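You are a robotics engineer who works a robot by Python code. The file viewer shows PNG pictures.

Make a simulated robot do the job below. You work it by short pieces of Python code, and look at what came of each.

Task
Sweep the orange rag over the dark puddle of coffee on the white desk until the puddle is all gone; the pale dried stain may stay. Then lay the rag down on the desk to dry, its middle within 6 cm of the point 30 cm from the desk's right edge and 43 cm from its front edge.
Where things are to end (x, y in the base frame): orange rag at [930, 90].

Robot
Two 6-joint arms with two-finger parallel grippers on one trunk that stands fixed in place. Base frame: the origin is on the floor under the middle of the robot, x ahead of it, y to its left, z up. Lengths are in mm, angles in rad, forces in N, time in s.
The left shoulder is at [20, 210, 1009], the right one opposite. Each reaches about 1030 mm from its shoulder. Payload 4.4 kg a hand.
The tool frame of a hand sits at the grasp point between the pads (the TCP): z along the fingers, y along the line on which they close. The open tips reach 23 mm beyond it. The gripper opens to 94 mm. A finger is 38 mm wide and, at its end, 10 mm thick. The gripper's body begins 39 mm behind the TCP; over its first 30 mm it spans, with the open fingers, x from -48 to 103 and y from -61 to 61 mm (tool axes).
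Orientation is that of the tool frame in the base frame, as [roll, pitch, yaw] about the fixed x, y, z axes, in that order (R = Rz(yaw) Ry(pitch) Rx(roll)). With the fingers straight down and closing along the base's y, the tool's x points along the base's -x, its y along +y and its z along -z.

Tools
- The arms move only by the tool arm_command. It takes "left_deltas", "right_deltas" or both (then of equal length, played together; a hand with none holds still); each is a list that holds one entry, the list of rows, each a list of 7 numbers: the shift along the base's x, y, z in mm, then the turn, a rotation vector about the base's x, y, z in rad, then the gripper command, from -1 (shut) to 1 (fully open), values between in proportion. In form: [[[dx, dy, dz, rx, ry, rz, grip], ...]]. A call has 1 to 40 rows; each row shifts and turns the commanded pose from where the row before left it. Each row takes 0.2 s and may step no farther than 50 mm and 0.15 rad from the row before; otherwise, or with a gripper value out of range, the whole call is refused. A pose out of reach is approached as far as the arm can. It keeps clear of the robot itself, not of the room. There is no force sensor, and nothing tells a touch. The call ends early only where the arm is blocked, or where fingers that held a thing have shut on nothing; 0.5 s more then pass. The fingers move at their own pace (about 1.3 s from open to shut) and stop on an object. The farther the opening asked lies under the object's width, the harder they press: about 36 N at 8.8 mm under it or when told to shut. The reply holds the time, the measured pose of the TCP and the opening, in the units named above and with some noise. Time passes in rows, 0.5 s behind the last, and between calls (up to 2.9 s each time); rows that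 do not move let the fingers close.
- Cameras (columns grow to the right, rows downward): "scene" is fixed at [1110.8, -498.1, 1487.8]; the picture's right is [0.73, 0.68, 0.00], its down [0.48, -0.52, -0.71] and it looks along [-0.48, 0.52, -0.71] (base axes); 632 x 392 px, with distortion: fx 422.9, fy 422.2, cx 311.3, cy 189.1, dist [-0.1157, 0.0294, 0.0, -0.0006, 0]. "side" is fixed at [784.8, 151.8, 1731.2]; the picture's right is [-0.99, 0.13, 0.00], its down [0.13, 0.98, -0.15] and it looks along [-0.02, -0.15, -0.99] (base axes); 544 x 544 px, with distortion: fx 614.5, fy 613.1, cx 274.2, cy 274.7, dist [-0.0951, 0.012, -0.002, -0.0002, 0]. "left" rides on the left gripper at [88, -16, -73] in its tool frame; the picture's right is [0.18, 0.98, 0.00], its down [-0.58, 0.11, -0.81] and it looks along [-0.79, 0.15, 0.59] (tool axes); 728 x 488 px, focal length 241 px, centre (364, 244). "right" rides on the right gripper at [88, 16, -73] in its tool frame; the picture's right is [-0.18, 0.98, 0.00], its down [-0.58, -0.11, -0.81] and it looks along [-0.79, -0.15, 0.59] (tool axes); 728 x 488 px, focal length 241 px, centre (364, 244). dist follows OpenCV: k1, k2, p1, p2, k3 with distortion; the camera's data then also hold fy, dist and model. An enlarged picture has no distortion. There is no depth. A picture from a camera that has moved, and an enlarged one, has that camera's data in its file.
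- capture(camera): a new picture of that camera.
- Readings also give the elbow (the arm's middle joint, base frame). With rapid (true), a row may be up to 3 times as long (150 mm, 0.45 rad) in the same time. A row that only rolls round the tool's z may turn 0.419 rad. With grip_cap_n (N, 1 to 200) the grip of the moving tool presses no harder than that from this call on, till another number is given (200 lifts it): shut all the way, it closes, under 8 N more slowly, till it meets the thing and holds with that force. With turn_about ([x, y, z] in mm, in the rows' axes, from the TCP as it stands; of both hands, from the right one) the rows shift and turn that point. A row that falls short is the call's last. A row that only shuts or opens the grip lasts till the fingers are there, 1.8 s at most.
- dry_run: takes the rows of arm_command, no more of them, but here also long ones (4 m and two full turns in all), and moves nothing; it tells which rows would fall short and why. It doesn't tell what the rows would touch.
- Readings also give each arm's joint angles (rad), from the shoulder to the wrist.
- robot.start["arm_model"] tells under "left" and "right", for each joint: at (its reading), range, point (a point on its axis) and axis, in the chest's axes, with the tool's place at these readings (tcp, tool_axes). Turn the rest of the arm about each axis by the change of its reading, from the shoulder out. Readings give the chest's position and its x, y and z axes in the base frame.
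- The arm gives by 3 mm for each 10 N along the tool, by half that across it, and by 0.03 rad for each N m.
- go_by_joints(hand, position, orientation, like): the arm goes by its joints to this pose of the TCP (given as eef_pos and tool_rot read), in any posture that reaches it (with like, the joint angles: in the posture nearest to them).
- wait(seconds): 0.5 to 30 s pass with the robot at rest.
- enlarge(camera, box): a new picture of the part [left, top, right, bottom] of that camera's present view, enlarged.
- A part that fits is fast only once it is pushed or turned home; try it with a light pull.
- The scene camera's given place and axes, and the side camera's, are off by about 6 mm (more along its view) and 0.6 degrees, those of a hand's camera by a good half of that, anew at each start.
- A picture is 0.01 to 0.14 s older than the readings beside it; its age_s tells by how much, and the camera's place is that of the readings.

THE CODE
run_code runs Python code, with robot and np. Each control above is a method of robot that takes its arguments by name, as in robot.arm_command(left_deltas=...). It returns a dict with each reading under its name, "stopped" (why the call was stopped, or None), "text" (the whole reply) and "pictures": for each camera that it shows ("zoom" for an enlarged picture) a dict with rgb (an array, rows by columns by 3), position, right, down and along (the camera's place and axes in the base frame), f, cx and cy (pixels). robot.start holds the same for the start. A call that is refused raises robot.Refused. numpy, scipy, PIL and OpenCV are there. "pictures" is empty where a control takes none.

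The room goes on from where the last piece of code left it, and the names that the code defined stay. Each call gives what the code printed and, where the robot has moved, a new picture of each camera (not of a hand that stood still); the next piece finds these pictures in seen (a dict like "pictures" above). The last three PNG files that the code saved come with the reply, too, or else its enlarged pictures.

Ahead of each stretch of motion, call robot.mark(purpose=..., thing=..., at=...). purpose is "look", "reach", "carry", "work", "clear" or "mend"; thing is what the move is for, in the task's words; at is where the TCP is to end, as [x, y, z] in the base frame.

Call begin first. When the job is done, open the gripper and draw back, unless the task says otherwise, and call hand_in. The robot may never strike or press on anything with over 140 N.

Request:
begin()

```text
The code runs in /workdir/runs/start0.
clock: 0.0
left_eef_pos: [538.3, 260.5, 1025.8]
left_tool_rot: [-3.141, -0.001, -3.141]
left_gripper_width: 93.8
left_joint angles: [-0.159, 0.372, 0.0, 2.018, -0.461, 0.864, 0.48]
left_elbow: [226.3, 322.9, 1413.6]
right_eef_pos: [598.6, -310.7, 1048.1]
right_tool_rot: [3.142, 0.002, -3.14]
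right_gripper_width: 93.9
right_joint angles: [-0.073, 0.442, 0.0, 1.773, -0.419, 0.995, 0.316]
right_elbow: [254.8, -331.0, 1392.0]
chest position: [0.8, -0.7, 1008.6]
chest axes: [[1.0, 0.0, 0.0], [0.0, 1.0, 0.0], [0.0, 0.0, 1.0]]
at 0 s; pictures: scene, right, left, side
```

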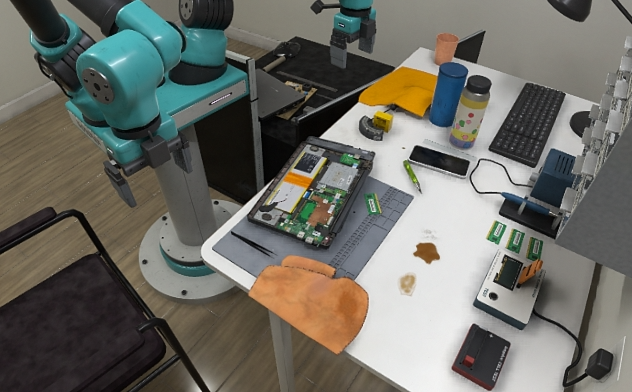

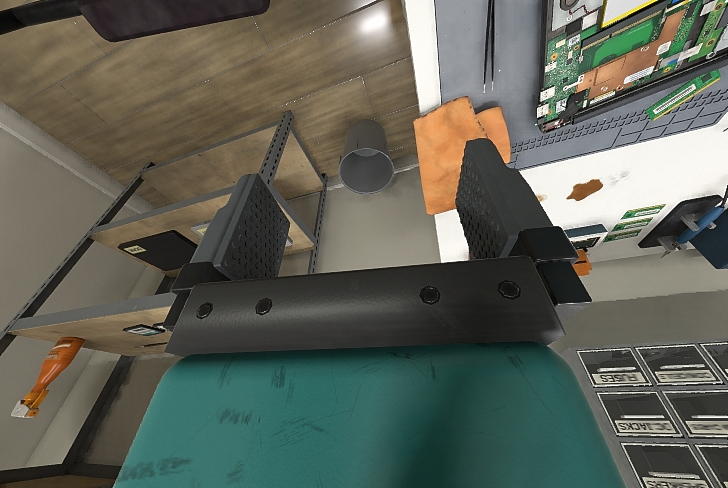

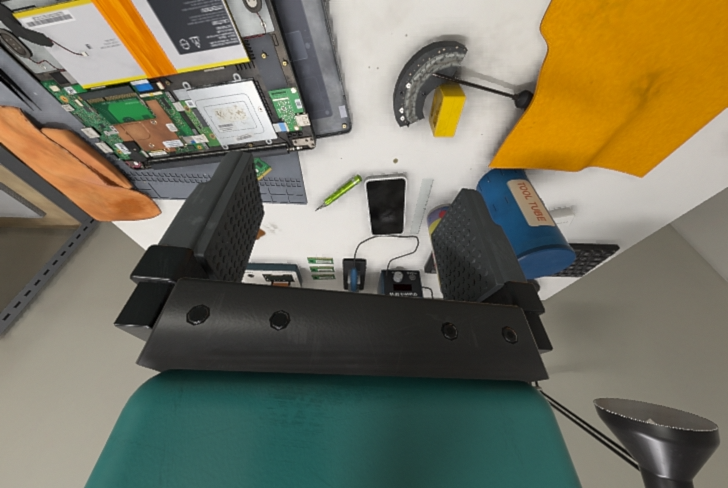

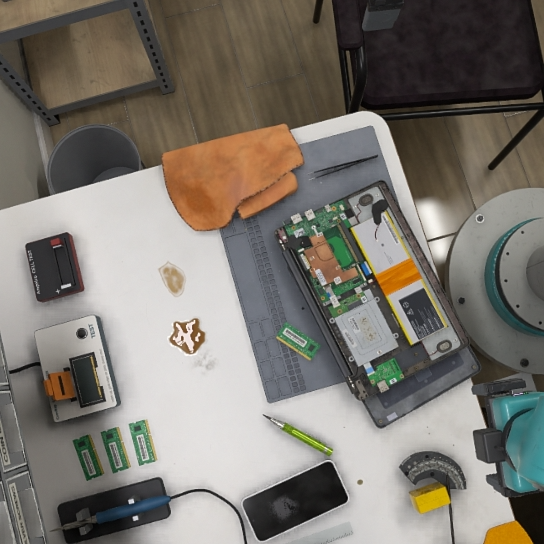

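```python
print(robot.start['text'])
print(robot.start.keys())
print(robot.start['arm_model'])
for k,v in robot.start['pictures'].items():
    print(k,{a:b for a,b in v.items() if a!='rgb'})
z1=robot.enlarge(camera='side',box=[140,100,340,300])
z2=robot.enlarge(camera='scene',box=[220,220,460,380])
z3=robot.enlarge(camera='right',box=[390,60,640,260])
```

```text
clock: 0.0
left_eef_pos: [538.3, 260.5, 1025.8]
left_tool_rot: [-3.141, -0.001, -3.141]
left_gripper_width: 93.8
left_joint angles: [-0.159, 0.372, 0.0, 2.018, -0.461, 0.864, 0.48]
left_elbow: [226.3, 322.9, 1413.6]
right_eef_pos: [598.6, -310.7, 1048.1]
right_tool_rot: [3.142, 0.002, -3.14]
right_gripper_width: 93.9
right_joint angles: [-0.073, 0.442, 0.0, 1.773, -0.419, 0.995, 0.316]
right_elbow: [254.8, -331.0, 1392.0]
chest position: [0.8, -0.7, 1008.6]
chest axes: [[1.0, 0.0, 0.0], [0.0, 1.0, 0.0], [0.0, 0.0, 1.0]]
dict_keys(['stopped', 'text', 'clock', 'left_eef_pos', 'left_tool_rot', 'left_gripper_width', 'left_joint angles', 'left_elbow', 'right_eef_pos', 'right_tool_rot', 'right_gripper_width', 'right_joint angles', 'right_elbow', 'chest position', 'chest axes', 'pictures', 'arm_model'])
{'left': {'at': [-0.15848, 0.3721, 0.0, 2.0169, -0.46094, 0.86481, 0.48014], 'range': [[-2.25147, 2.25147], [-1.46608, 2.05949], [0.0, 0.0], [0.03491, 2.56563], [-2.86234, 2.86234], [-2.00713, 2.00713], [-3.00197, 3.00197]], 'point': [[20.0, 148.4, -167.7], [20.0, 209.6, 0.0], [70.4, 246.9, 125.5], [225.6, 323.0, 406.5], [335.2, 286.5, 357.5], [537.8, 260.6, 194.1], [537.8, 260.6, 124.1]], 'axis': [[0.0, 0.3429, 0.9394], [0.1578, 0.9276, -0.3386], [0.0, 0.0, 0.0], [0.1578, 0.9276, -0.3386], [-0.675, 0.3516, 0.6487], [0.462, 0.8869, 0.0], [-0.0002, 0.0001, 1.0]], 'slides': [False, False, False, False, False, False, False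], 'tcp': [537.8, 260.5, 17.1], 'tool_axes': [[-1.0, 0.0, -0.0002], [0.0, 1.0, -0.0001], [0.0002, -0.0001, -1.0]]}, 'right': {'at': [-0.07313, 0.44209, 0.0, 1.77291, -0.41958, 0.99554, 0.3159], 'range': [[-2.25147, 2.25147], [-1.46608, 2.05949], [0.0, 0.0], [0.03491, 2.56563], [-2.86234, 2.86234], [-2.00713, 2.00713], [-3.00197, 3.00197]], 'point': [[20.0, -148.4, -167.7], [20.0, -209.6, 0.0], [79.8, -249.0, 120.6], [256.5, -332.3, 386.5], [375.6, -310.9, 353.4], [598.4, -312.3, 216.4], [598.4, -312.3, 146.4]], 'axis': [[0.0, 0.3429, -0.9394], [-0.0731, 0.9369, 0.342], [0.0, 0.0, 0.0], [-0.0731, 0.9369, 0.342], [0.7975, 0.2608, -0.544], [-0.3107, 0.9505, 0.0001], [0.0, 0.0002, -1.0]], 'slides': [False, False, False, False, False, False, False], 'tcp': [598.4, -312.3, 39.4], 'tool_axes': [[-1.0, 0.0, 0.0], [0.0, 1.0, 0.0002], [0.0, 0.0002, -1.0]]}}
scene {'position': array([1110.8, -498.1, 1487.8]), 'right': array([0.7311, 0.6822, 0.    ]), 'down': array([ 0.4814, -0.5159, -0.7086]), 'along': array([-0.4834,  0.5181, -0.7056]), 'f': 422.9, 'cx': 311.3, 'cy': 189.1, 'fy': 422.2, 'dist': array([-0.1157,  0.0294,  0.    , -0.0006,  0.    ]), 'model': 'radial', 'age_s': 0.045}
right {'position': array([ 511.9, -296.1, 1122.1]), 'right': array([1.849e-01, 9.827e-01, 1.000e-04]), 'down': array([ 0.5823, -0.1096,  0.8055]), 'along': array([ 0.7916, -0.1489, -0.5925]), 'f': 241.2, 'cx': 364.0, 'cy': 244.0, 'age_s': 0.041}
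left {'position': array([ 449.2,  244.3, 1100. ]), 'right': array([-1.834e-01,  9.830e-01,  4.000e-04]), 'down': array([0.5813, 0.1081, 0.8065]), 'along': array([ 0.7928,  0.1481, -0.5912]), 'f': 241.2, 'cx': 364.0, 'cy': 244.0, 'age_s': 0.045}
side {'position': array([ 784.8,  151.8, 1731.2]), 'right': array([-0.9913,  0.1314,  0.    ]), 'down': array([ 0.1298,  0.9793, -0.155 ]), 'along': array([-0.0204, -0.1537, -0.9879]), 'f': 614.5, 'cx': 274.2, 'cy': 274.7, 'fy': 613.1, 'dist': array([-0.0951,  0.012 , -0.002 , -0.0002,  0.    ]), 'model': 'radial', 'age_s': 0.045}
at 0 s; pictures: 002_zoom.png, 003_zoom.png, 004_zoom.png
```

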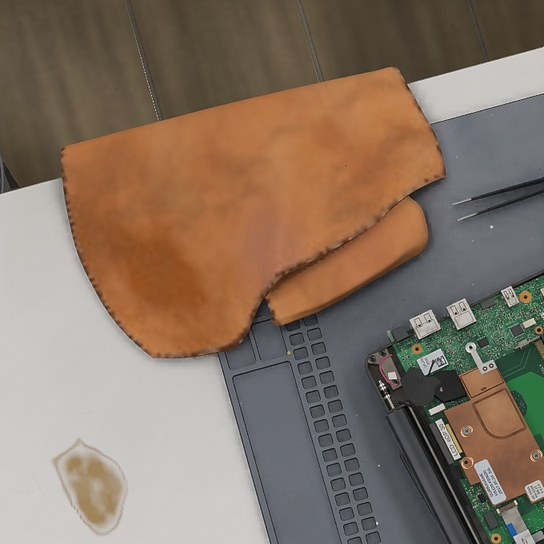

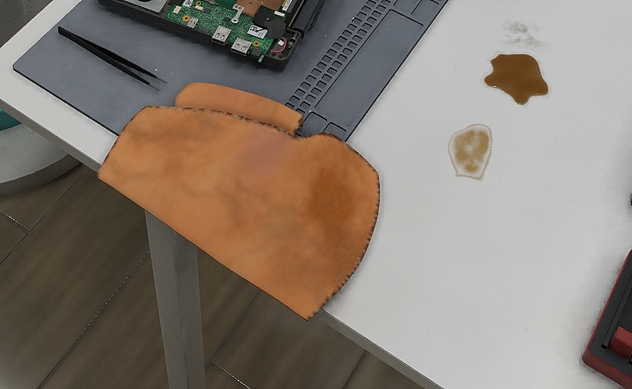

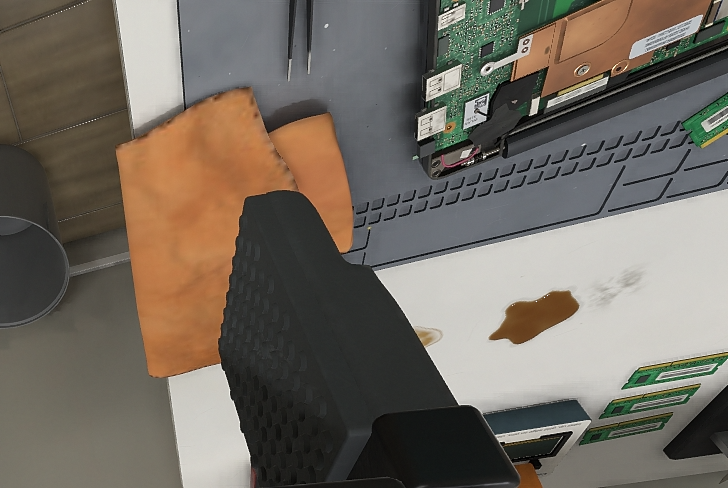

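```python
import cv2
from PIL import Image
def ray(p,u,v):
    f=p['f']; fy=p.get('fy',f)
    if 'dist' in p and p['dist'] is not None:
        K=np.array([[f,0,p['cx']],[0,fy,p['cy']],[0,0,1]])
        x,y=cv2.undistortPoints(np.array([[[u,v]]],float),K,np.array(p['dist']))[0,0]
    else:
        x=(u-p['cx'])/f; y=(v-p['cy'])/fy
    d=x*np.array(p['right'])+y*np.array(p['down'])+np.array(p['along'])
    return np.array(p['position'],float),d/np.linalg.norm(d)
def onz(p,u,v,z):
    o,d=ray(p,u,v); return o+d*(z-o[2])/d[2]
def tri(*obs):
    A=np.zeros((3,3));b=np.zeros(3);rs=[ray(*o) for o in obs]
    for o,d in rs:
        M=np.eye(3)-np.outer(d,d);A+=M;b+=M@o
    x=np.linalg.solve(A,b)
    return x.round(1),[round(float(np.linalg.norm(np.cross(x-o,d))),1) for o,d in rs]
def proj(p,X):
    X=np.atleast_2d(np.array(X,float))-np.array(p['position'])
    c=np.stack([X@np.array(p['right']),X@np.array(p['down']),X@np.array(p['along'])],1)
    f=p['f']; fy=p.get('fy',f)
    K=np.array([[f,0,p['cx']],[0,fy,p['cy']],[0,0,1]])
    d=np.array(p['dist']) if p.get('dist') is not None else np.zeros(5)
    return cv2.projectPoints(c,np.zeros(3),np.zeros(3),K,d)[0][:,0]
P0=robot.start['pictures']
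Z1=z1['pictures']['zoom'];Z2=z2['pictures']['zoom'];Z3=z3['pictures']['zoom']
print({a:b for a,b in Z1.items() if a!='rgb'})
z4=robot.enlarge(camera='scene',box=[330,20,510,170])
z5=robot.enlarge(camera='side',box=[130,250,260,380])
z6=robot.enlarge(camera='scene',box=[380,215,480,305])
Z5=z5['pictures']['zoom'];Z6=z6['pictures']['zoom']
```

```text
{'position': array([ 784.8,  151.8, 1731.2]), 'right': array([-0.9913,  0.1314,  0.    ]), 'down': array([ 0.1298,  0.9793, -0.155 ]), 'along': array([-0.0204, -0.1537, -0.9879]), 'f': 1651.3, 'cx': 365.0, 'cy': 475.3, 'age_s': 0.045}
at 0 s; pictures: 005_zoom.png, 006_zoom.png, 007_zoom.png
```

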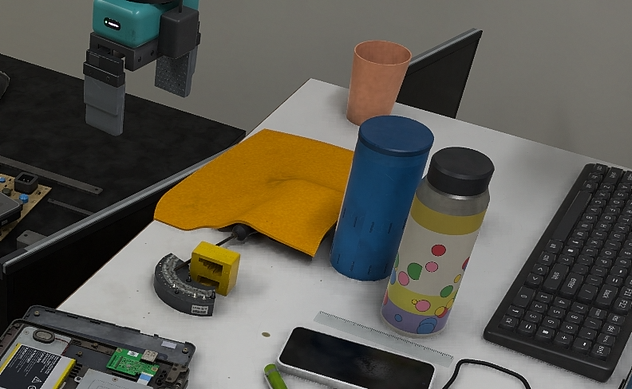

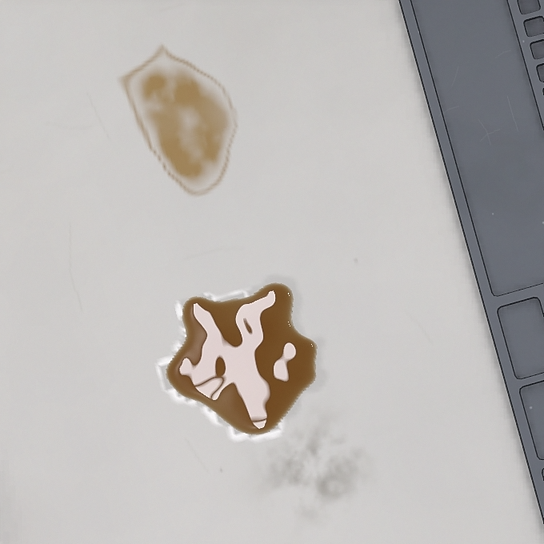

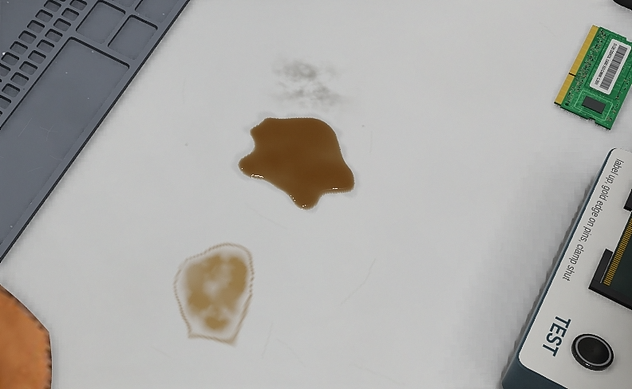

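```python
print('stain',tri((Z5,163,46),(Z6,189,338)),tri((Z5,121,80),(Z6,234,343)))
print('puddle',tri((Z5,285,285),(Z6,240,166)),tri((Z5,187,299),(Z6,306,208)),tri((Z5,168,375),(Z6,354,187)))
print('tweezer tips',tri((Z1,453,204),(Z2,160,88),(Z3,289,80)),tri((Z1,458,220),(Z2,167,82),(Z3,308,73)))
print('white dot',tri((Z1,491,227),(Z2,156,70),(Z3,326,26)), tri((Z1,491,227),(Z2,156,70)))
print('rag c1',tri((Z1,396,67),(Z2,98,177),(Z3,116,148)),tri((Z1,396,67),(Z2,98,177)))
print('rag c2',tri((Z1,62,148),(Z2,308,320),(Z3,150,376)),tri((Z1,62,148),(Z2,308,320)))
print('rag c3',tri((Z1,446,176),(Z2,146,107),(Z3,250,87)),tri((Z1,446,176),(Z2,146,107)))
print('rag c4',tri((Z1,277,325),(Z2,303,116),(Z3,350,252)),tri((Z1,277,325),(Z2,303,116)))
print('yellow dot', tri((Z1,289,353),(Z3,369,227)))
z=robot.enlarge(camera='side',box=[220,150,320,250]);Z7=z['pictures']['zoom']
z=robot.enlarge(camera='scene',box=[245,240,355,310]);Z8=z['pictures']['zoom']
z=robot.enlarge(camera='left',box=[0,90,200,230]);Z9=z['pictures']['zoom']
```

```text
stain (array([935.8, -47.1, 739. ]), [2.1, 2.1]) (array([953.5, -35.5, 740.3]), [2.1, 2.1])
puddle (array([898.2,  53.7, 741.3]), [2.1, 2.1]) (array([937. ,  54.2, 741.3]), [2.4, 2.4]) (array([947.8,  82.5, 740.7]), [2.6, 2.6])
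tweezer tips (array([ 688.4, -160. ,  750.2]), [1.6, 1.7, 2.8]) (array([ 687. , -149.9,  748.7]), [1.7, 2.1, 3.1])
white dot (array([ 666.6, -144.3,  743.6]), [1.6, 2.6, 3.7]) (array([ 666.8, -146.3,  741.8]), [0.6, 0.6])
rag c1 (array([ 712.4, -257. ,  742. ]), [1.9, 1.7, 1.9]) (array([ 711.6, -258. ,  739.9]), [1.3, 1.3])
rag c2 (array([ 926.2, -230.7,  747.1]), [1.8, 1.5, 1.3]) (array([ 925.8, -231.1,  744.2]), [1.2, 1.2])
rag c3 (array([ 690.4, -180.1,  744.4]), [2.0, 2.3, 3.2]) (array([ 690.5, -181.9,  742.9]), [1.2, 1.2])
rag c4 (array([807.4, -97.5, 759.7]), [2.0, 3.0, 2.8]) (array([806.3, -98.2, 754.7]), [1.0, 1.0])
yellow dot (array([799.9, -81.4, 748.4]), [0.8, 0.8])
at 0 s; pictures: 008_zoom.png, 009_zoom.png, 010_zoom.png
```

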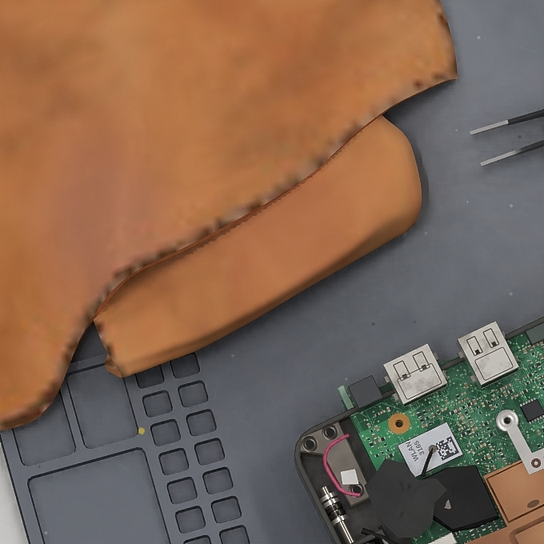

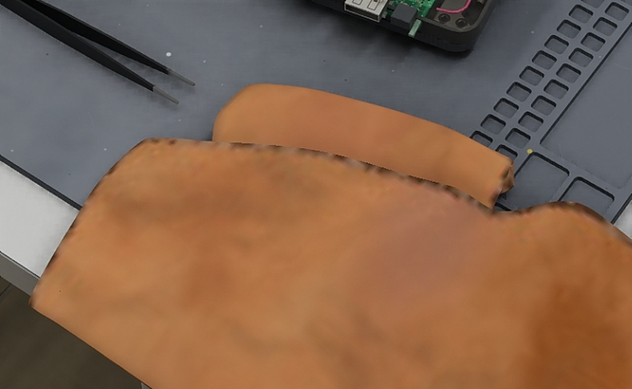

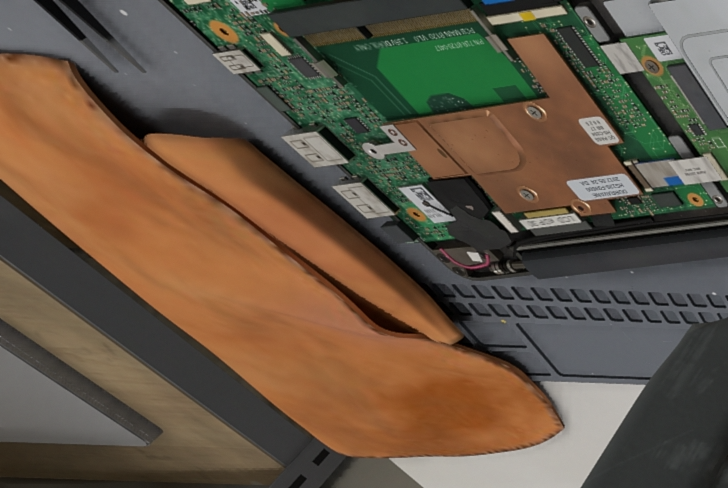

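```python
def ortho(p,z,x0=560,x1=1160,y0=-320,y1=380,s=1.5,grid=True):
    xs=np.arange(x1,x0,-1/s); ys=np.arange(y1,y0,-1/s)
    X,Y=np.meshgrid(xs,ys,indexing='ij')
    uv=proj(p,np.stack([X.ravel(),Y.ravel(),np.full(X.size,z)],1)).reshape(X.shape+(2,)).astype(np.float32)
    im=cv2.remap(np.ascontiguousarray(p['rgb']),uv[...,0],uv[...,1],cv2.INTER_CUBIC)
    if grid:
        ov=im.copy()
        for x in range(int(np.ceil(x0/50)*50),x1,50):
            r=int((x1-x)*s); cv2.line(ov,(0,r),(im.shape[1],r),(0,255,255),1)
        for y in range(int(np.ceil(y0/50)*50),y1,50):
            c=int((y1-y)*s); cv2.line(ov,(c,0),(c,im.shape[0]),(0,255,255),1)
        im=cv2.addWeighted(im,.7,ov,.3,0)
        for x in range(int(np.ceil(x0/50)*50),x1,50):
            cv2.putText(im,str(x),(0,int((x1-x)*s)),0,.4,(255,0,0),1)
        for y in range(int(np.ceil(y0/50)*50),y1,50):
            cv2.putText(im,str(y),(int((y1-y)*s),12),0,.4,(255,0,0),1)
    return im
Image.fromarray(ortho(P0['side'],741)).save('o1.png')
z=robot.enlarge(camera='scene',box=[300,290,390,360]);Image.fromarray(z['pictures']['zoom']['rgb']).save('a.png')
z=robot.enlarge(camera='right',box=[400,85,520,165]);Z10=z['pictures']['zoom'];Image.fromarray(z['pictures']['zoom']['rgb']).save('b.png')
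```

```text
at 0 s; pictures: o1.png, a.png, b.png
```

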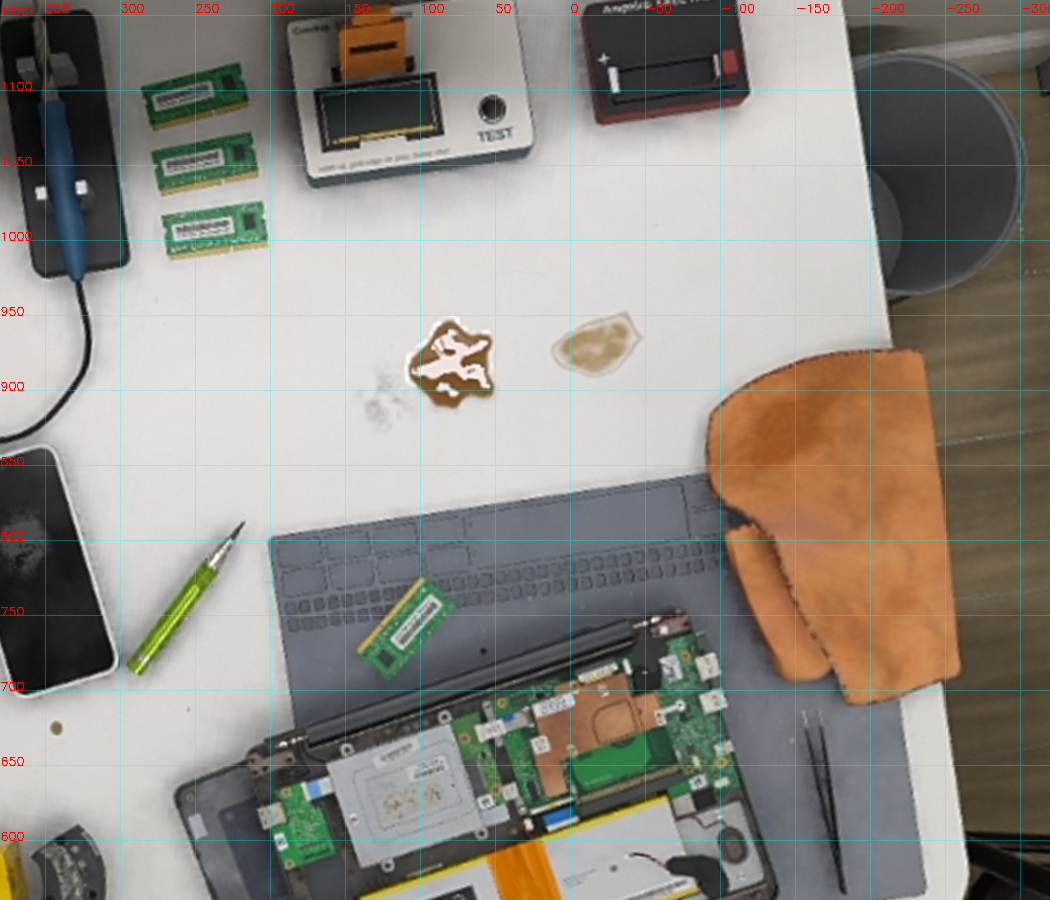

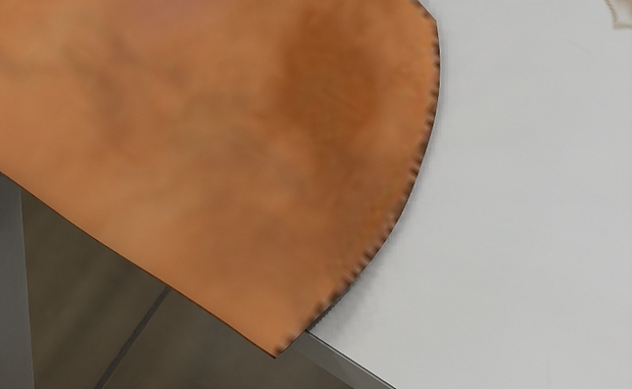

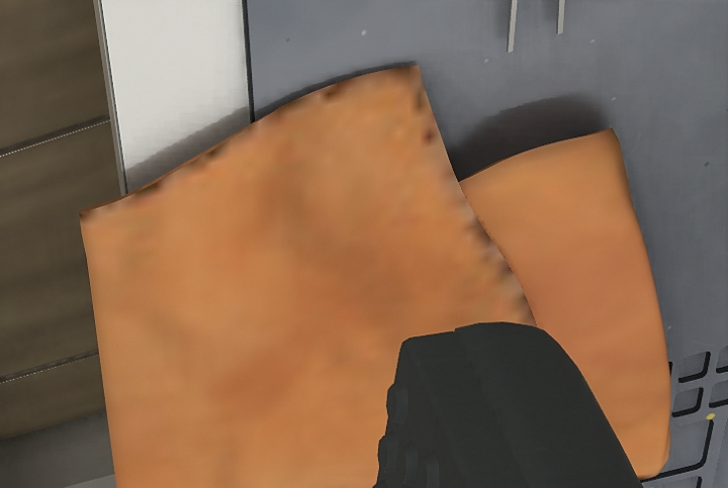

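```python
def zoom(cam,box):
    return robot.enlarge(camera=cam,box=box)['pictures']['zoom']
a=zoom('scene',[320,330,368,360]); b=zoom('scene',[240,260,304,300]); c=zoom('left',[0,100,75,150]); d=zoom('left',[85,165,175,225])
e=zoom('right',[405,90,480,140]); f=zoom('right',[415,185,475,225])
Image.fromarray(np.vstack([a['rgb'],b['rgb']])).save('a.png')
Image.fromarray(np.vstack([c['rgb'],d['rgb']])).save('b.png')
Image.fromarray(np.vstack([e['rgb'],f['rgb']])).save('c.png')
```

```text
at 0 s; pictures: a.png, b.png, c.png
```

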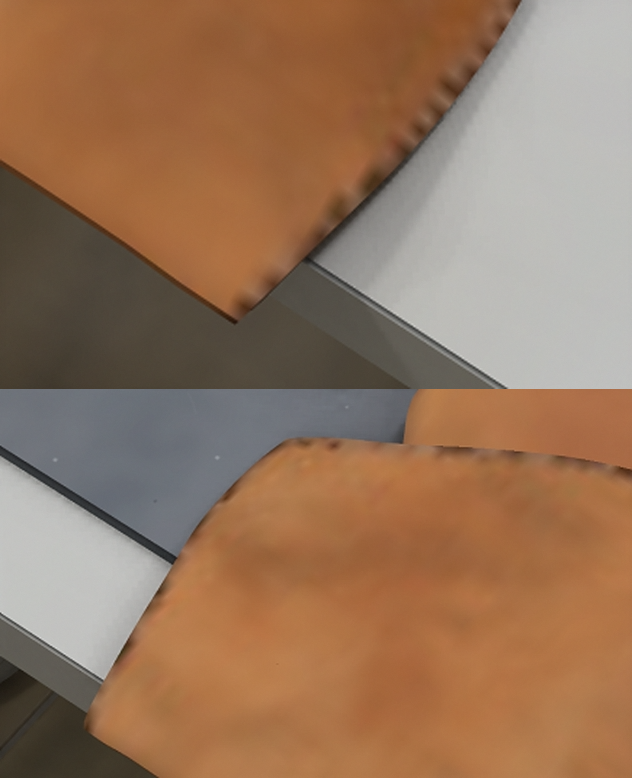

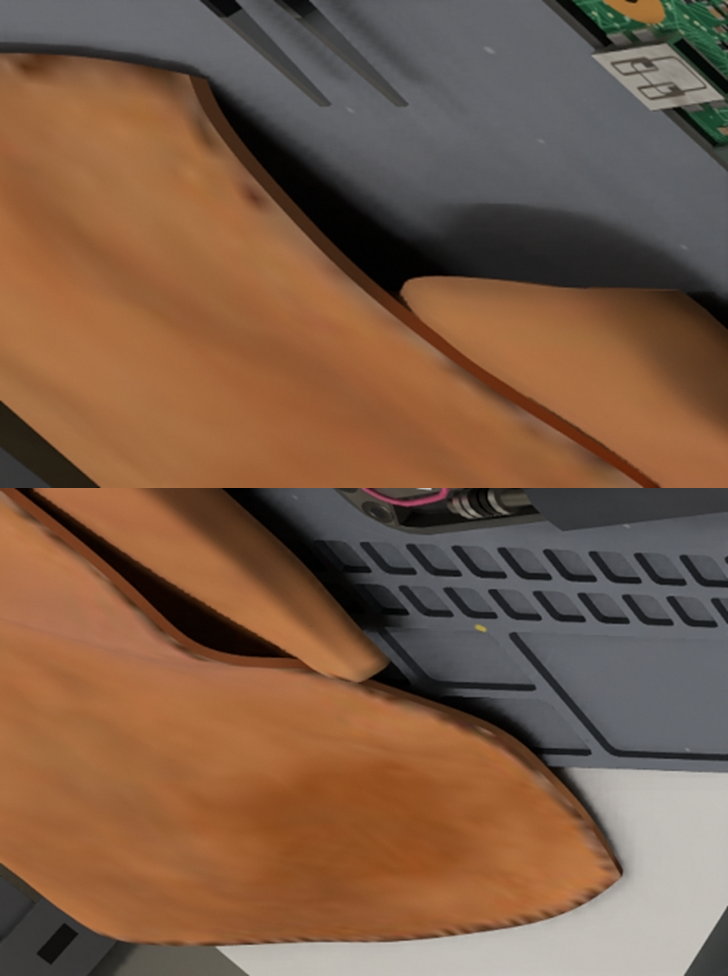

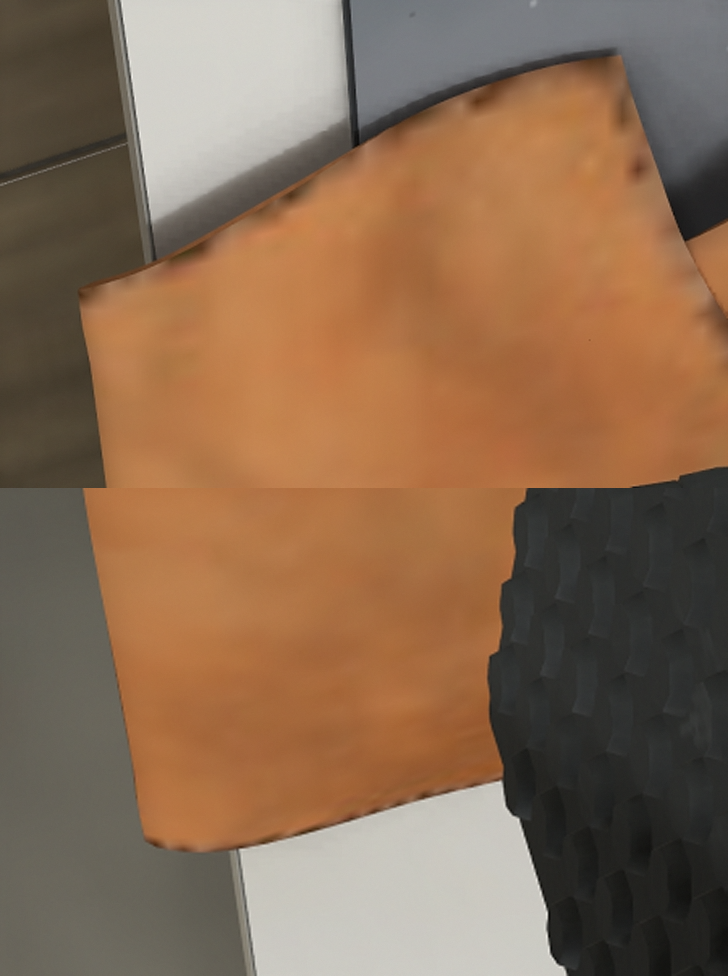

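```python
def tiles(cam,l,t,r,b,w,h):
    out=[]
    nx=int(np.ceil((r-l)/(w*0.8)));ny=int(np.ceil((b-t)/(h*0.8)))
    for x in np.linspace(l,r-w,nx):
        for y in np.linspace(t,b-h,ny):
            out.append(zoom(cam,[int(x),int(y),int(x+w),int(y+h)]))
    return out
T={}
T['side']=tiles('side',20,100,480,540,160,160)
T['scene']=tiles('scene',195,130,560,390,158,98)
T['right']=tiles('right',400,0,728,260,150,100)
T['left']=tiles('left',0,0,450,300,182,122)
def mosaic(ts,z,x0,x1,y0,y1,s):
    xs=np.arange(x1,x0,-1/s); ys=np.arange(y1,y0,-1/s)
    X,Y=np.meshgrid(xs,ys,indexing='ij')
    Zz=np.broadcast_to(z,X.shape)
    W=np.stack([X,Y,Zz],-1)
    acc=np.zeros(X.shape+(3,));ws=np.zeros(X.shape)
    for p in ts:
        D=W-p['position']; dz=D@p['along']
        u=(p['f']*(D@p['right'])/dz+p['cx']).astype(np.float32); v=(p['f']*(D@p['down'])/dz+p['cy']).astype(np.float32)
        H,Wd=p['rgb'].shape[:2]
        w=np.clip(np.minimum(np.minimum(u,Wd-1-u),np.minimum(v,H-1-v)),0,40)*(dz>0)
        if w.max()==0: continue
        acc+=cv2.remap(np.ascontiguousarray(p['rgb']),u,v,cv2.INTER_LINEAR)*w[...,None];ws+=w
    return (acc/np.maximum(ws,1e-6)[...,None]).astype(np.uint8),ws>0
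B=(520,1130,-300,400,1.5)
M={k:mosaic(T[k],745,*B)[0] for k in T}
Image.fromarray(np.vstack([np.hstack([M['side'],M['scene']]),np.hstack([M['right'],M['left']])])).resize((1500,1307)).save('a.png')
```

```text
at 0 s; pictures: a.png
```

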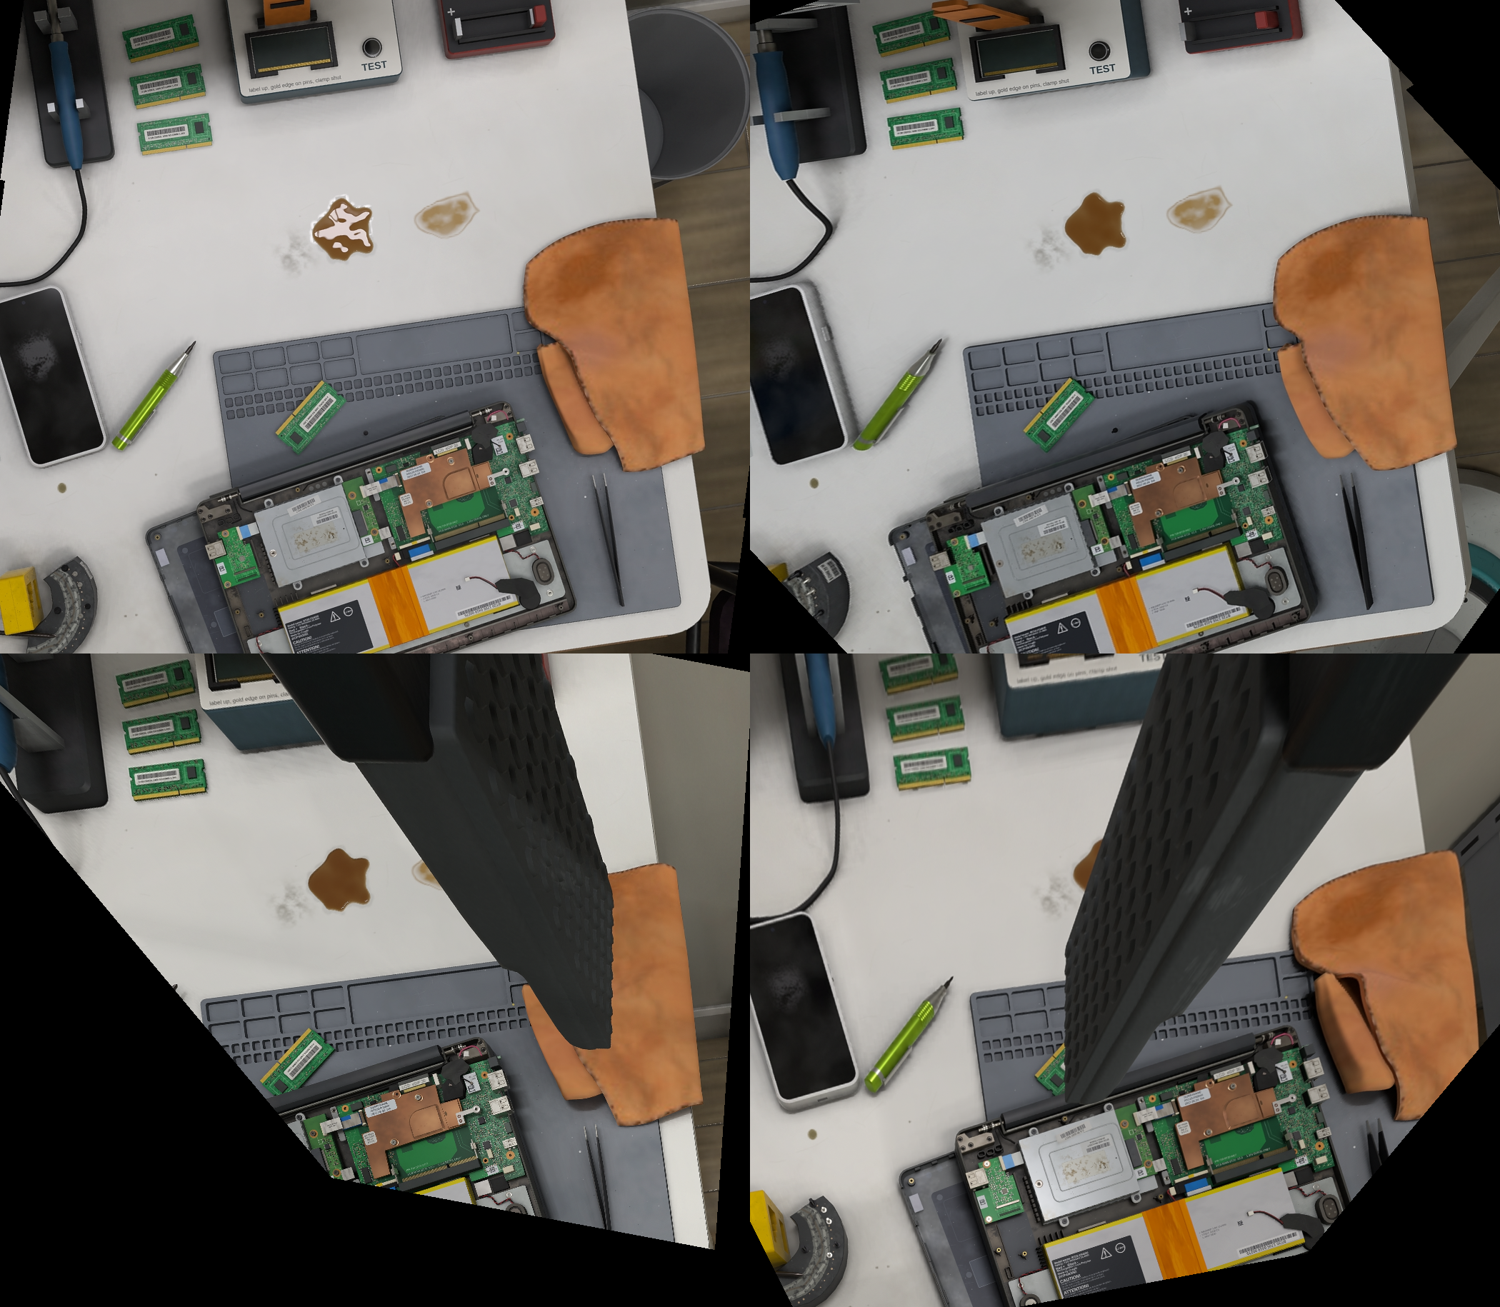

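```python
from scipy.spatial.transform import Rotation as Rot
from scipy.optimize import least_squares
def getR(p): 
    A=np.stack([p['right'],p['down'],p['along']],1); U,_,V=np.linalg.svd(A); return U@V
def setpose(p,o,R):
    q=dict(p);q['position']=np.array(o);q['right']=R[:,0];q['down']=R[:,1];q['along']=R[:,2];return q
NOM={}
for k in T:
    ps=np.array([p['position'] for p in T[k]]);print(k,len(ps),ps.mean(0),ps.std(0))
    R=Rot.from_matrix([getR(p) for p in T[k]]).mean().as_matrix()
    NOM[k]=(ps.mean(0),R)
TN={k:[setpose(p,*NOM[k]) for p in T[k]] for k in T}
B=(520,1130,-300,400,2)
M={k:mosaic(TN[k],748,*B) for k in T}
G={k:cv2.cvtColor(M[k][0],cv2.COLOR_RGB2GRAY) for k in T}
pts=cv2.goodFeaturesToTrack(G['side'],1500,0.01,12)[:,0]
def px2w(c,r,B=B,z=748): return np.array([B[1]-r/B[4],B[3]-c/B[4],z])
tracks=[]
h=16;S=45
for c,r in pts.astype(int):
    if min(c,r)<h+S or r>G['side'].shape[0]-h-S-1 or c>G['side'].shape[1]-h-S-1: continue
    t=G['side'][r-h:r+h+1,c-h:c+h+1]; tr={'side':px2w(c,r)}
    for k in ['scene','right','left']:
        res=cv2.matchTemplate(G[k][r-h-S:r+h+S+1,c-h-S:c+h+S+1],t,cv2.TM_CCOEFF_NORMED)
        _,mx,_,(i,j)=cv2.minMaxLoc(res)
        if mx<0.75 or min(i,j)<1 or max(i,j)>2*S-1: continue
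        r2=res.copy();r2[max(0,j-6):j+7,max(0,i-6):i+7]=0
        if r2.max()>mx-0.08: continue
        di=0.5*(res[j,i-1]-res[j,i+1])/(res[j,i-1]-2*mx+res[j,i+1]);dj=0.5*(res[j-1,i]-res[j+1,i])/(res[j-1,i]-2*mx+res[j+1,i])
        tr[k]=px2w(c+i+di-S,r+j+dj-S)
    if len(tr)>=3 or (len(tr)==2 and tr['side'][0]>850): tracks.append(tr)
print(len(tracks),{k:sum(k in t for t in tracks) for k in T})
cams=['side','scene','right','left']
Dc=np.zeros((len(tracks),4,3));Mk=np.zeros((len(tracks),4))
for i,t in enumerate(tracks):
    for j,k in enumerate(cams):
        if k in t:
            d=NOM[k][1].T@(t[k]-NOM[k][0]);Dc[i,j]=d/np.linalg.norm(d);Mk[i,j]=1
sig=np.array([[4,4,7,.007,.007,.007]]*2+[[2.2,2.2,3.5,.004,.004,.004]]*2)
def poses(x):
    x=x.reshape(4,6)*sig
    return [(NOM[k][0]+NOM[k][1]@x[j,:3],NOM[k][1]@Rot.from_rotvec(x[j,3:]).as_matrix()) for j,k in enumerate(cams)]
def solve(x):
    ps=poses(x);O=np.array([p[0] for p in ps]);D=np.stack([Dc[:,j]@ps[j][1].T for j in range(4)],1)
    Pm=(np.eye(3)-D[...,:,None]*D[...,None,:])*Mk[...,None,None]
    X=np.linalg.solve(Pm.sum(1),np.einsum('njab,jb->na',Pm,O)[...,None])[...,0]
    return X,np.einsum('njab,njb->nja',Pm,X[:,None]-O)
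def res(x):
    X,r=solve(x); r=r.ravel()/0.3
    return np.r_[np.sign(r)*np.sqrt(np.log1p(r*r)),x]
sol=least_squares(res,np.zeros(24))
X,r=solve(sol.x);e=np.linalg.norm(r,axis=2).max(1)
print((sol.x.reshape(4,6)*sig).round(4),np.median(e))
CAL=dict(zip(cams,poses(sol.x)))
TC={k:[setpose(p,*CAL[k]) for p in T[k]] for k in T}
im=mosaic(TC['side'],745,*B)[0]
for x,ee in zip(X,e):
    if ee<0.5: cv2.putText(im,'%.0f'%(x[2]-700),(int((B[3]-x[1])*2),int((B[1]-x[0])*2)),0,.4,(255,0,0),1)
Image.fromarray(im).save('a.png')
```

```text
side 16 [ 784.8  151.8 1731.2] [1.13686838e-13 0.00000000e+00 4.54747351e-13]
scene 12 [1110.8 -498.1 1487.8] [2.27373675e-13 5.68434189e-14 4.54747351e-13]
right 12 [ 511.9 -296.1 1122.1] [5.68434189e-14 5.68434189e-14 2.27373675e-13]
left 16 [ 449.2  244.3 1100. ] [1.13686838e-13 5.68434189e-14 0.00000000e+00]
169 {'side': 169, 'scene': 163, 'right': 48, 'left': 119}
[[-1.7327e+00 -1.9603e+00 -3.9027e+00  1.0000e-03  5.1000e-03  4.3000e-03]
 [-6.7631e+00 -3.5351e+00  7.8226e+00  7.0000e-03  3.6000e-03  3.5000e-03]
 [ 5.2700e-01  1.0959e+00  1.3846e+00 -3.3000e-03  3.8000e-03 -3.5000e-03]
 [ 5.6500e-01 -4.8130e-01  3.6655e+00  3.9000e-03  3.0000e-03 -1.9000e-03]] 0.11195988793987274
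at 0 s; pictures: a.png
```

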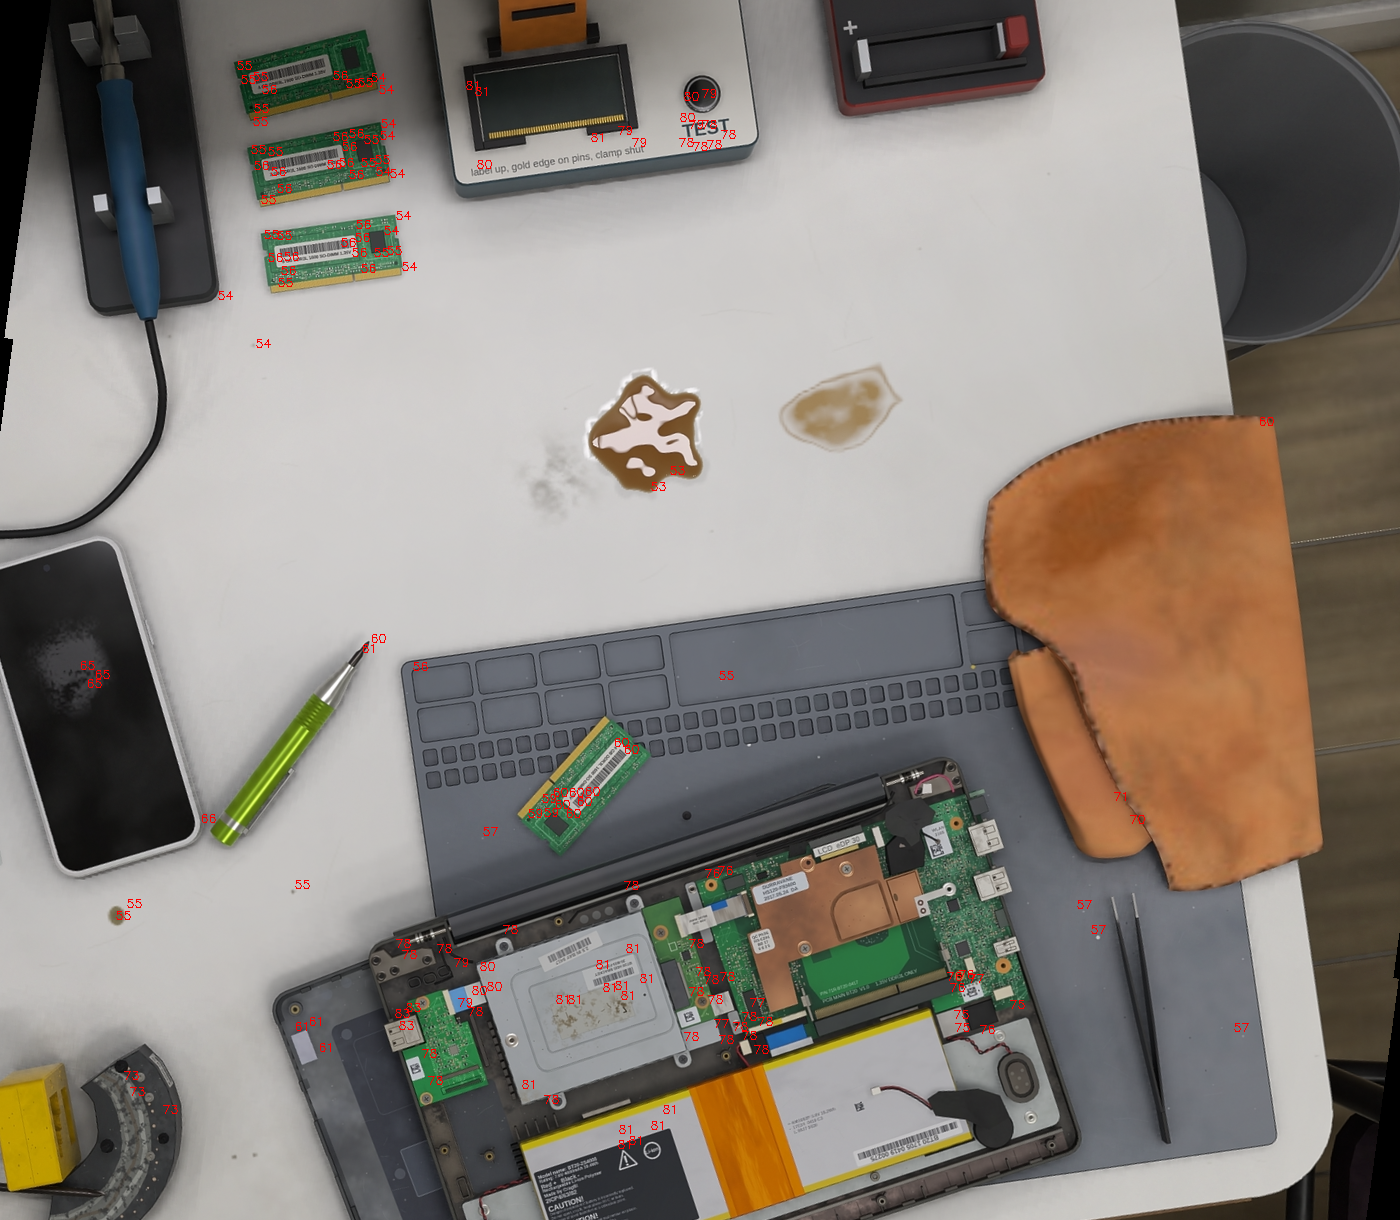

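```python
from scipy.ndimage import gaussian_filter as gf
Br=(670,950,-280,-60,2)
def sweep(TT,Bx,zs,pairs,s1=1.5,s2=12,sw=12):
    sc=[]
    for z in zs:
        I={}
        for k in TT:
            m=mosaic(TT[k],z,*Bx)[0].astype(float)
            g=np.log(m+10)
            I[k]=gf(g,(s1,s1,0))-gf(g,(s2,s2,0))
        s=0
        for a,b in pairs:
            s=s+gf((I[a]*I[b]).sum(2),sw)/np.sqrt(gf((I[a]**2).sum(2),sw)*gf((I[b]**2).sum(2),sw)+1e-12)
        sc.append(s/len(pairs))
    sc=np.array(sc);return np.array(zs)[sc.argmax(0)],sc.max(0)
zs=np.arange(748,795,1.0)
H,Sc=sweep({k:TC[k] for k in ['side','scene']},Br,zs,[('side','scene')])
im=mosaic(TC['side'],765,*Br[:4],4)[0]
for r in range(10,H.shape[0],20):
    for c in range(10,H.shape[1],20):
        if Sc[r,c]>0.6: cv2.putText(im,'%.0f'%(H[r,c]-753),(2*c-6,2*r+4),0,.4,(0,0,255),1)
for x in range(700,950,50): cv2.putText(im,'-'+str(x),(0,(950-x)*4+4),0,.5,(255,0,0),1)
for y in range(-250,-60,50): cv2.putText(im,'|'+str(y),((-60-y)*4-2,12),0,.5,(255,0,0),1)
Image.fromarray(im).save('a.png')
```

```text
at 0 s; pictures: a.png
```

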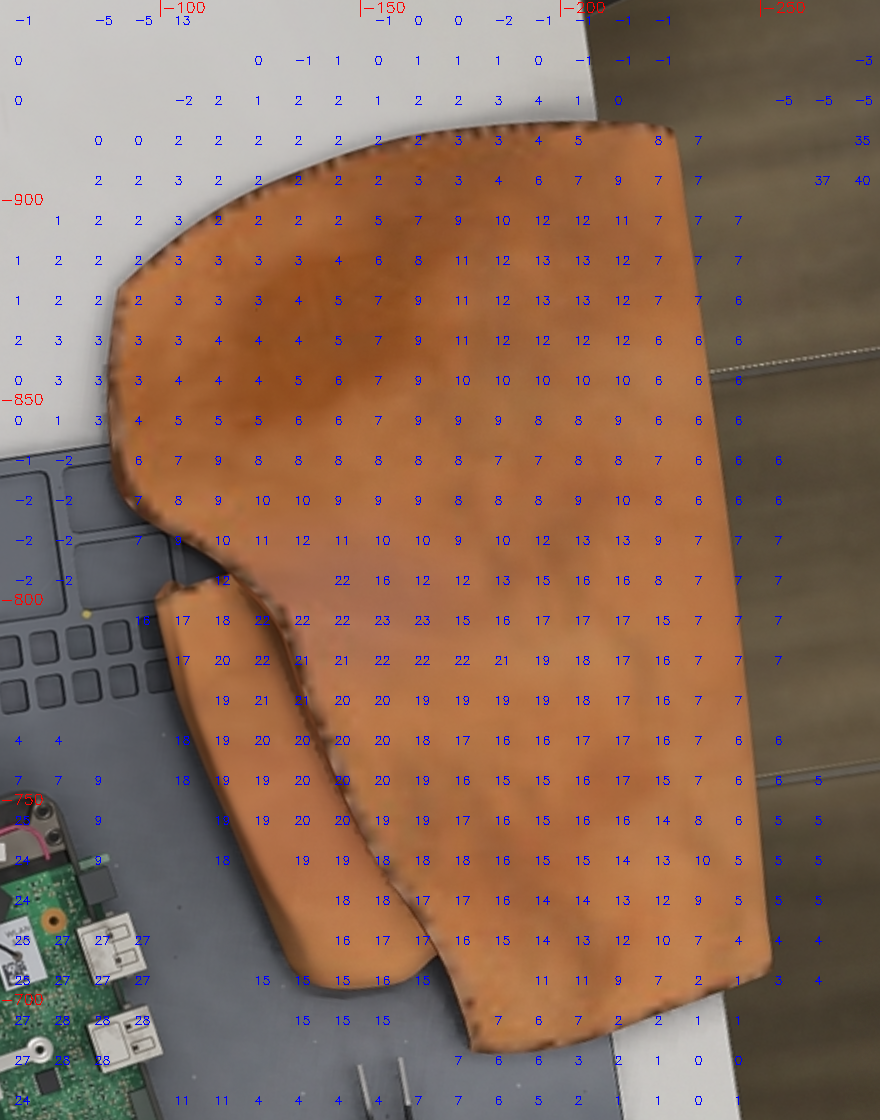

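```python
AM=robot.start['arm_model'];CH=np.array([0,0,1008.8])
def fk(arm,q,allp=False):
    m=AM[arm];R=np.eye(3);t=np.zeros(3);pts=[]
    for i in range(7):
        p=np.array(m['point'][i]);a=np.array(m['axis'][i]);pts.append(R@p+t+CH)
        if np.linalg.norm(a)<.5: continue
        Ri=Rot.from_rotvec(a/np.linalg.norm(a)*(q[i]-m['at'][i])).as_matrix()
        t=t+R@(p-Ri@p);R=R@Ri
    P=R@np.array(m['tcp'])+t+CH;Rt=R@np.array(m['tool_axes']).T
    return (P,Rt,pts) if allp else (P,Rt)
idx=[0,1,3,4,5,6]
def ik(arm,P,R,q0):
    rg=np.array(AM[arm]['range'])[idx]
    def f(x):
        q=np.zeros(7);q[idx]=x;p,r=fk(arm,q)
        return np.r_[p-P,200*Rot.from_matrix(r@R.T).as_rotvec()]
    s=least_squares(f,np.clip(np.array(q0)[idx],rg[:,0]+1e-3,rg[:,1]-1e-3),bounds=(rg[:,0],rg[:,1]))
    q=np.zeros(7);q[idx]=s.x;return q,np.linalg.norm(s.fun)
RD=np.diag([-1.,1,-1])
def Rz(a): return Rot.from_euler('z',a,degrees=True).as_matrix()
def Ry(a): return Rot.from_euler('y',a,degrees=True).as_matrix()
def ori(yaw,tilt=0,tdir=0):
    # yaw about vertical from the start orientation; then fingers lean by tilt toward heading tdir
    return Rz(tdir)@Ry(-tilt)@Rz(-tdir)@Rz(yaw)@RD
for arm,sh in (('left',210),('right',-210)):
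    for P in ([805,-178,780],[915,0,783],[915,80,783],[915,150,783],[940,80,783]):
        hd=np.degrees(np.arctan2(P[1]-sh,P[0]-20))
        for tilt in range(0,70,5):
            best=None
            for q7 in (-2.5,2.5):
                q,e=ik(arm,np.array(P),ori(180+hd,tilt,hd),[0,1.1,0,0.8,0,1,q7])
                if best is None or e<best[1]: best=(q,e)
            if best[1]<.5: print(arm,P,round(hd),tilt,best[0].round(2));break
        else: print(arm,P,'none')
a=zoom('scene',[60,100,220,220]);b=zoom('scene',[300,0,410,75])
Image.fromarray(a['rgb']).save('a.png');Image.fromarray(b['rgb']).save('b.png')
```

```text
left [805, -178, 780] -26 10 [-0.49  1.64  0.    0.39 -0.35  1.13 -2.98]
left [915, 0, 783] -13 25 [-0.27  1.57  0.    0.42 -0.45  0.83 -2.93]
left [915, 80, 783] -8 20 [-0.19  1.52  0.    0.45 -0.44  0.92 -2.94]
left [915, 150, 783] -4 20 [-0.11  1.43  0.    0.6  -0.47  0.84 -2.88]
left [940, 80, 783] -8 30 [-0.18  1.5   0.    0.53 -0.52  0.68 -2.86]
right [805, -178, 780] 2 0 [-0.1   1.22  0.    1.05 -0.43  0.96 -2.82]
right [915, 0, 783] 13 25 [-0.27  1.57  0.    0.42 -0.45  0.83 -2.93]
right [915, 80, 783] 18 35 [-0.34  1.56  0.    0.56 -0.56  0.57 -2.82]
right [915, 150, 783] 22 45 [-0.39  1.61  0.    0.57 -0.74  0.37 -2.65]
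right [940, 80, 783] 17 45 [-0.31  1.59  0.    0.58 -0.76  0.37 -2.64]
at 0 s; pictures: a.png, b.png
```

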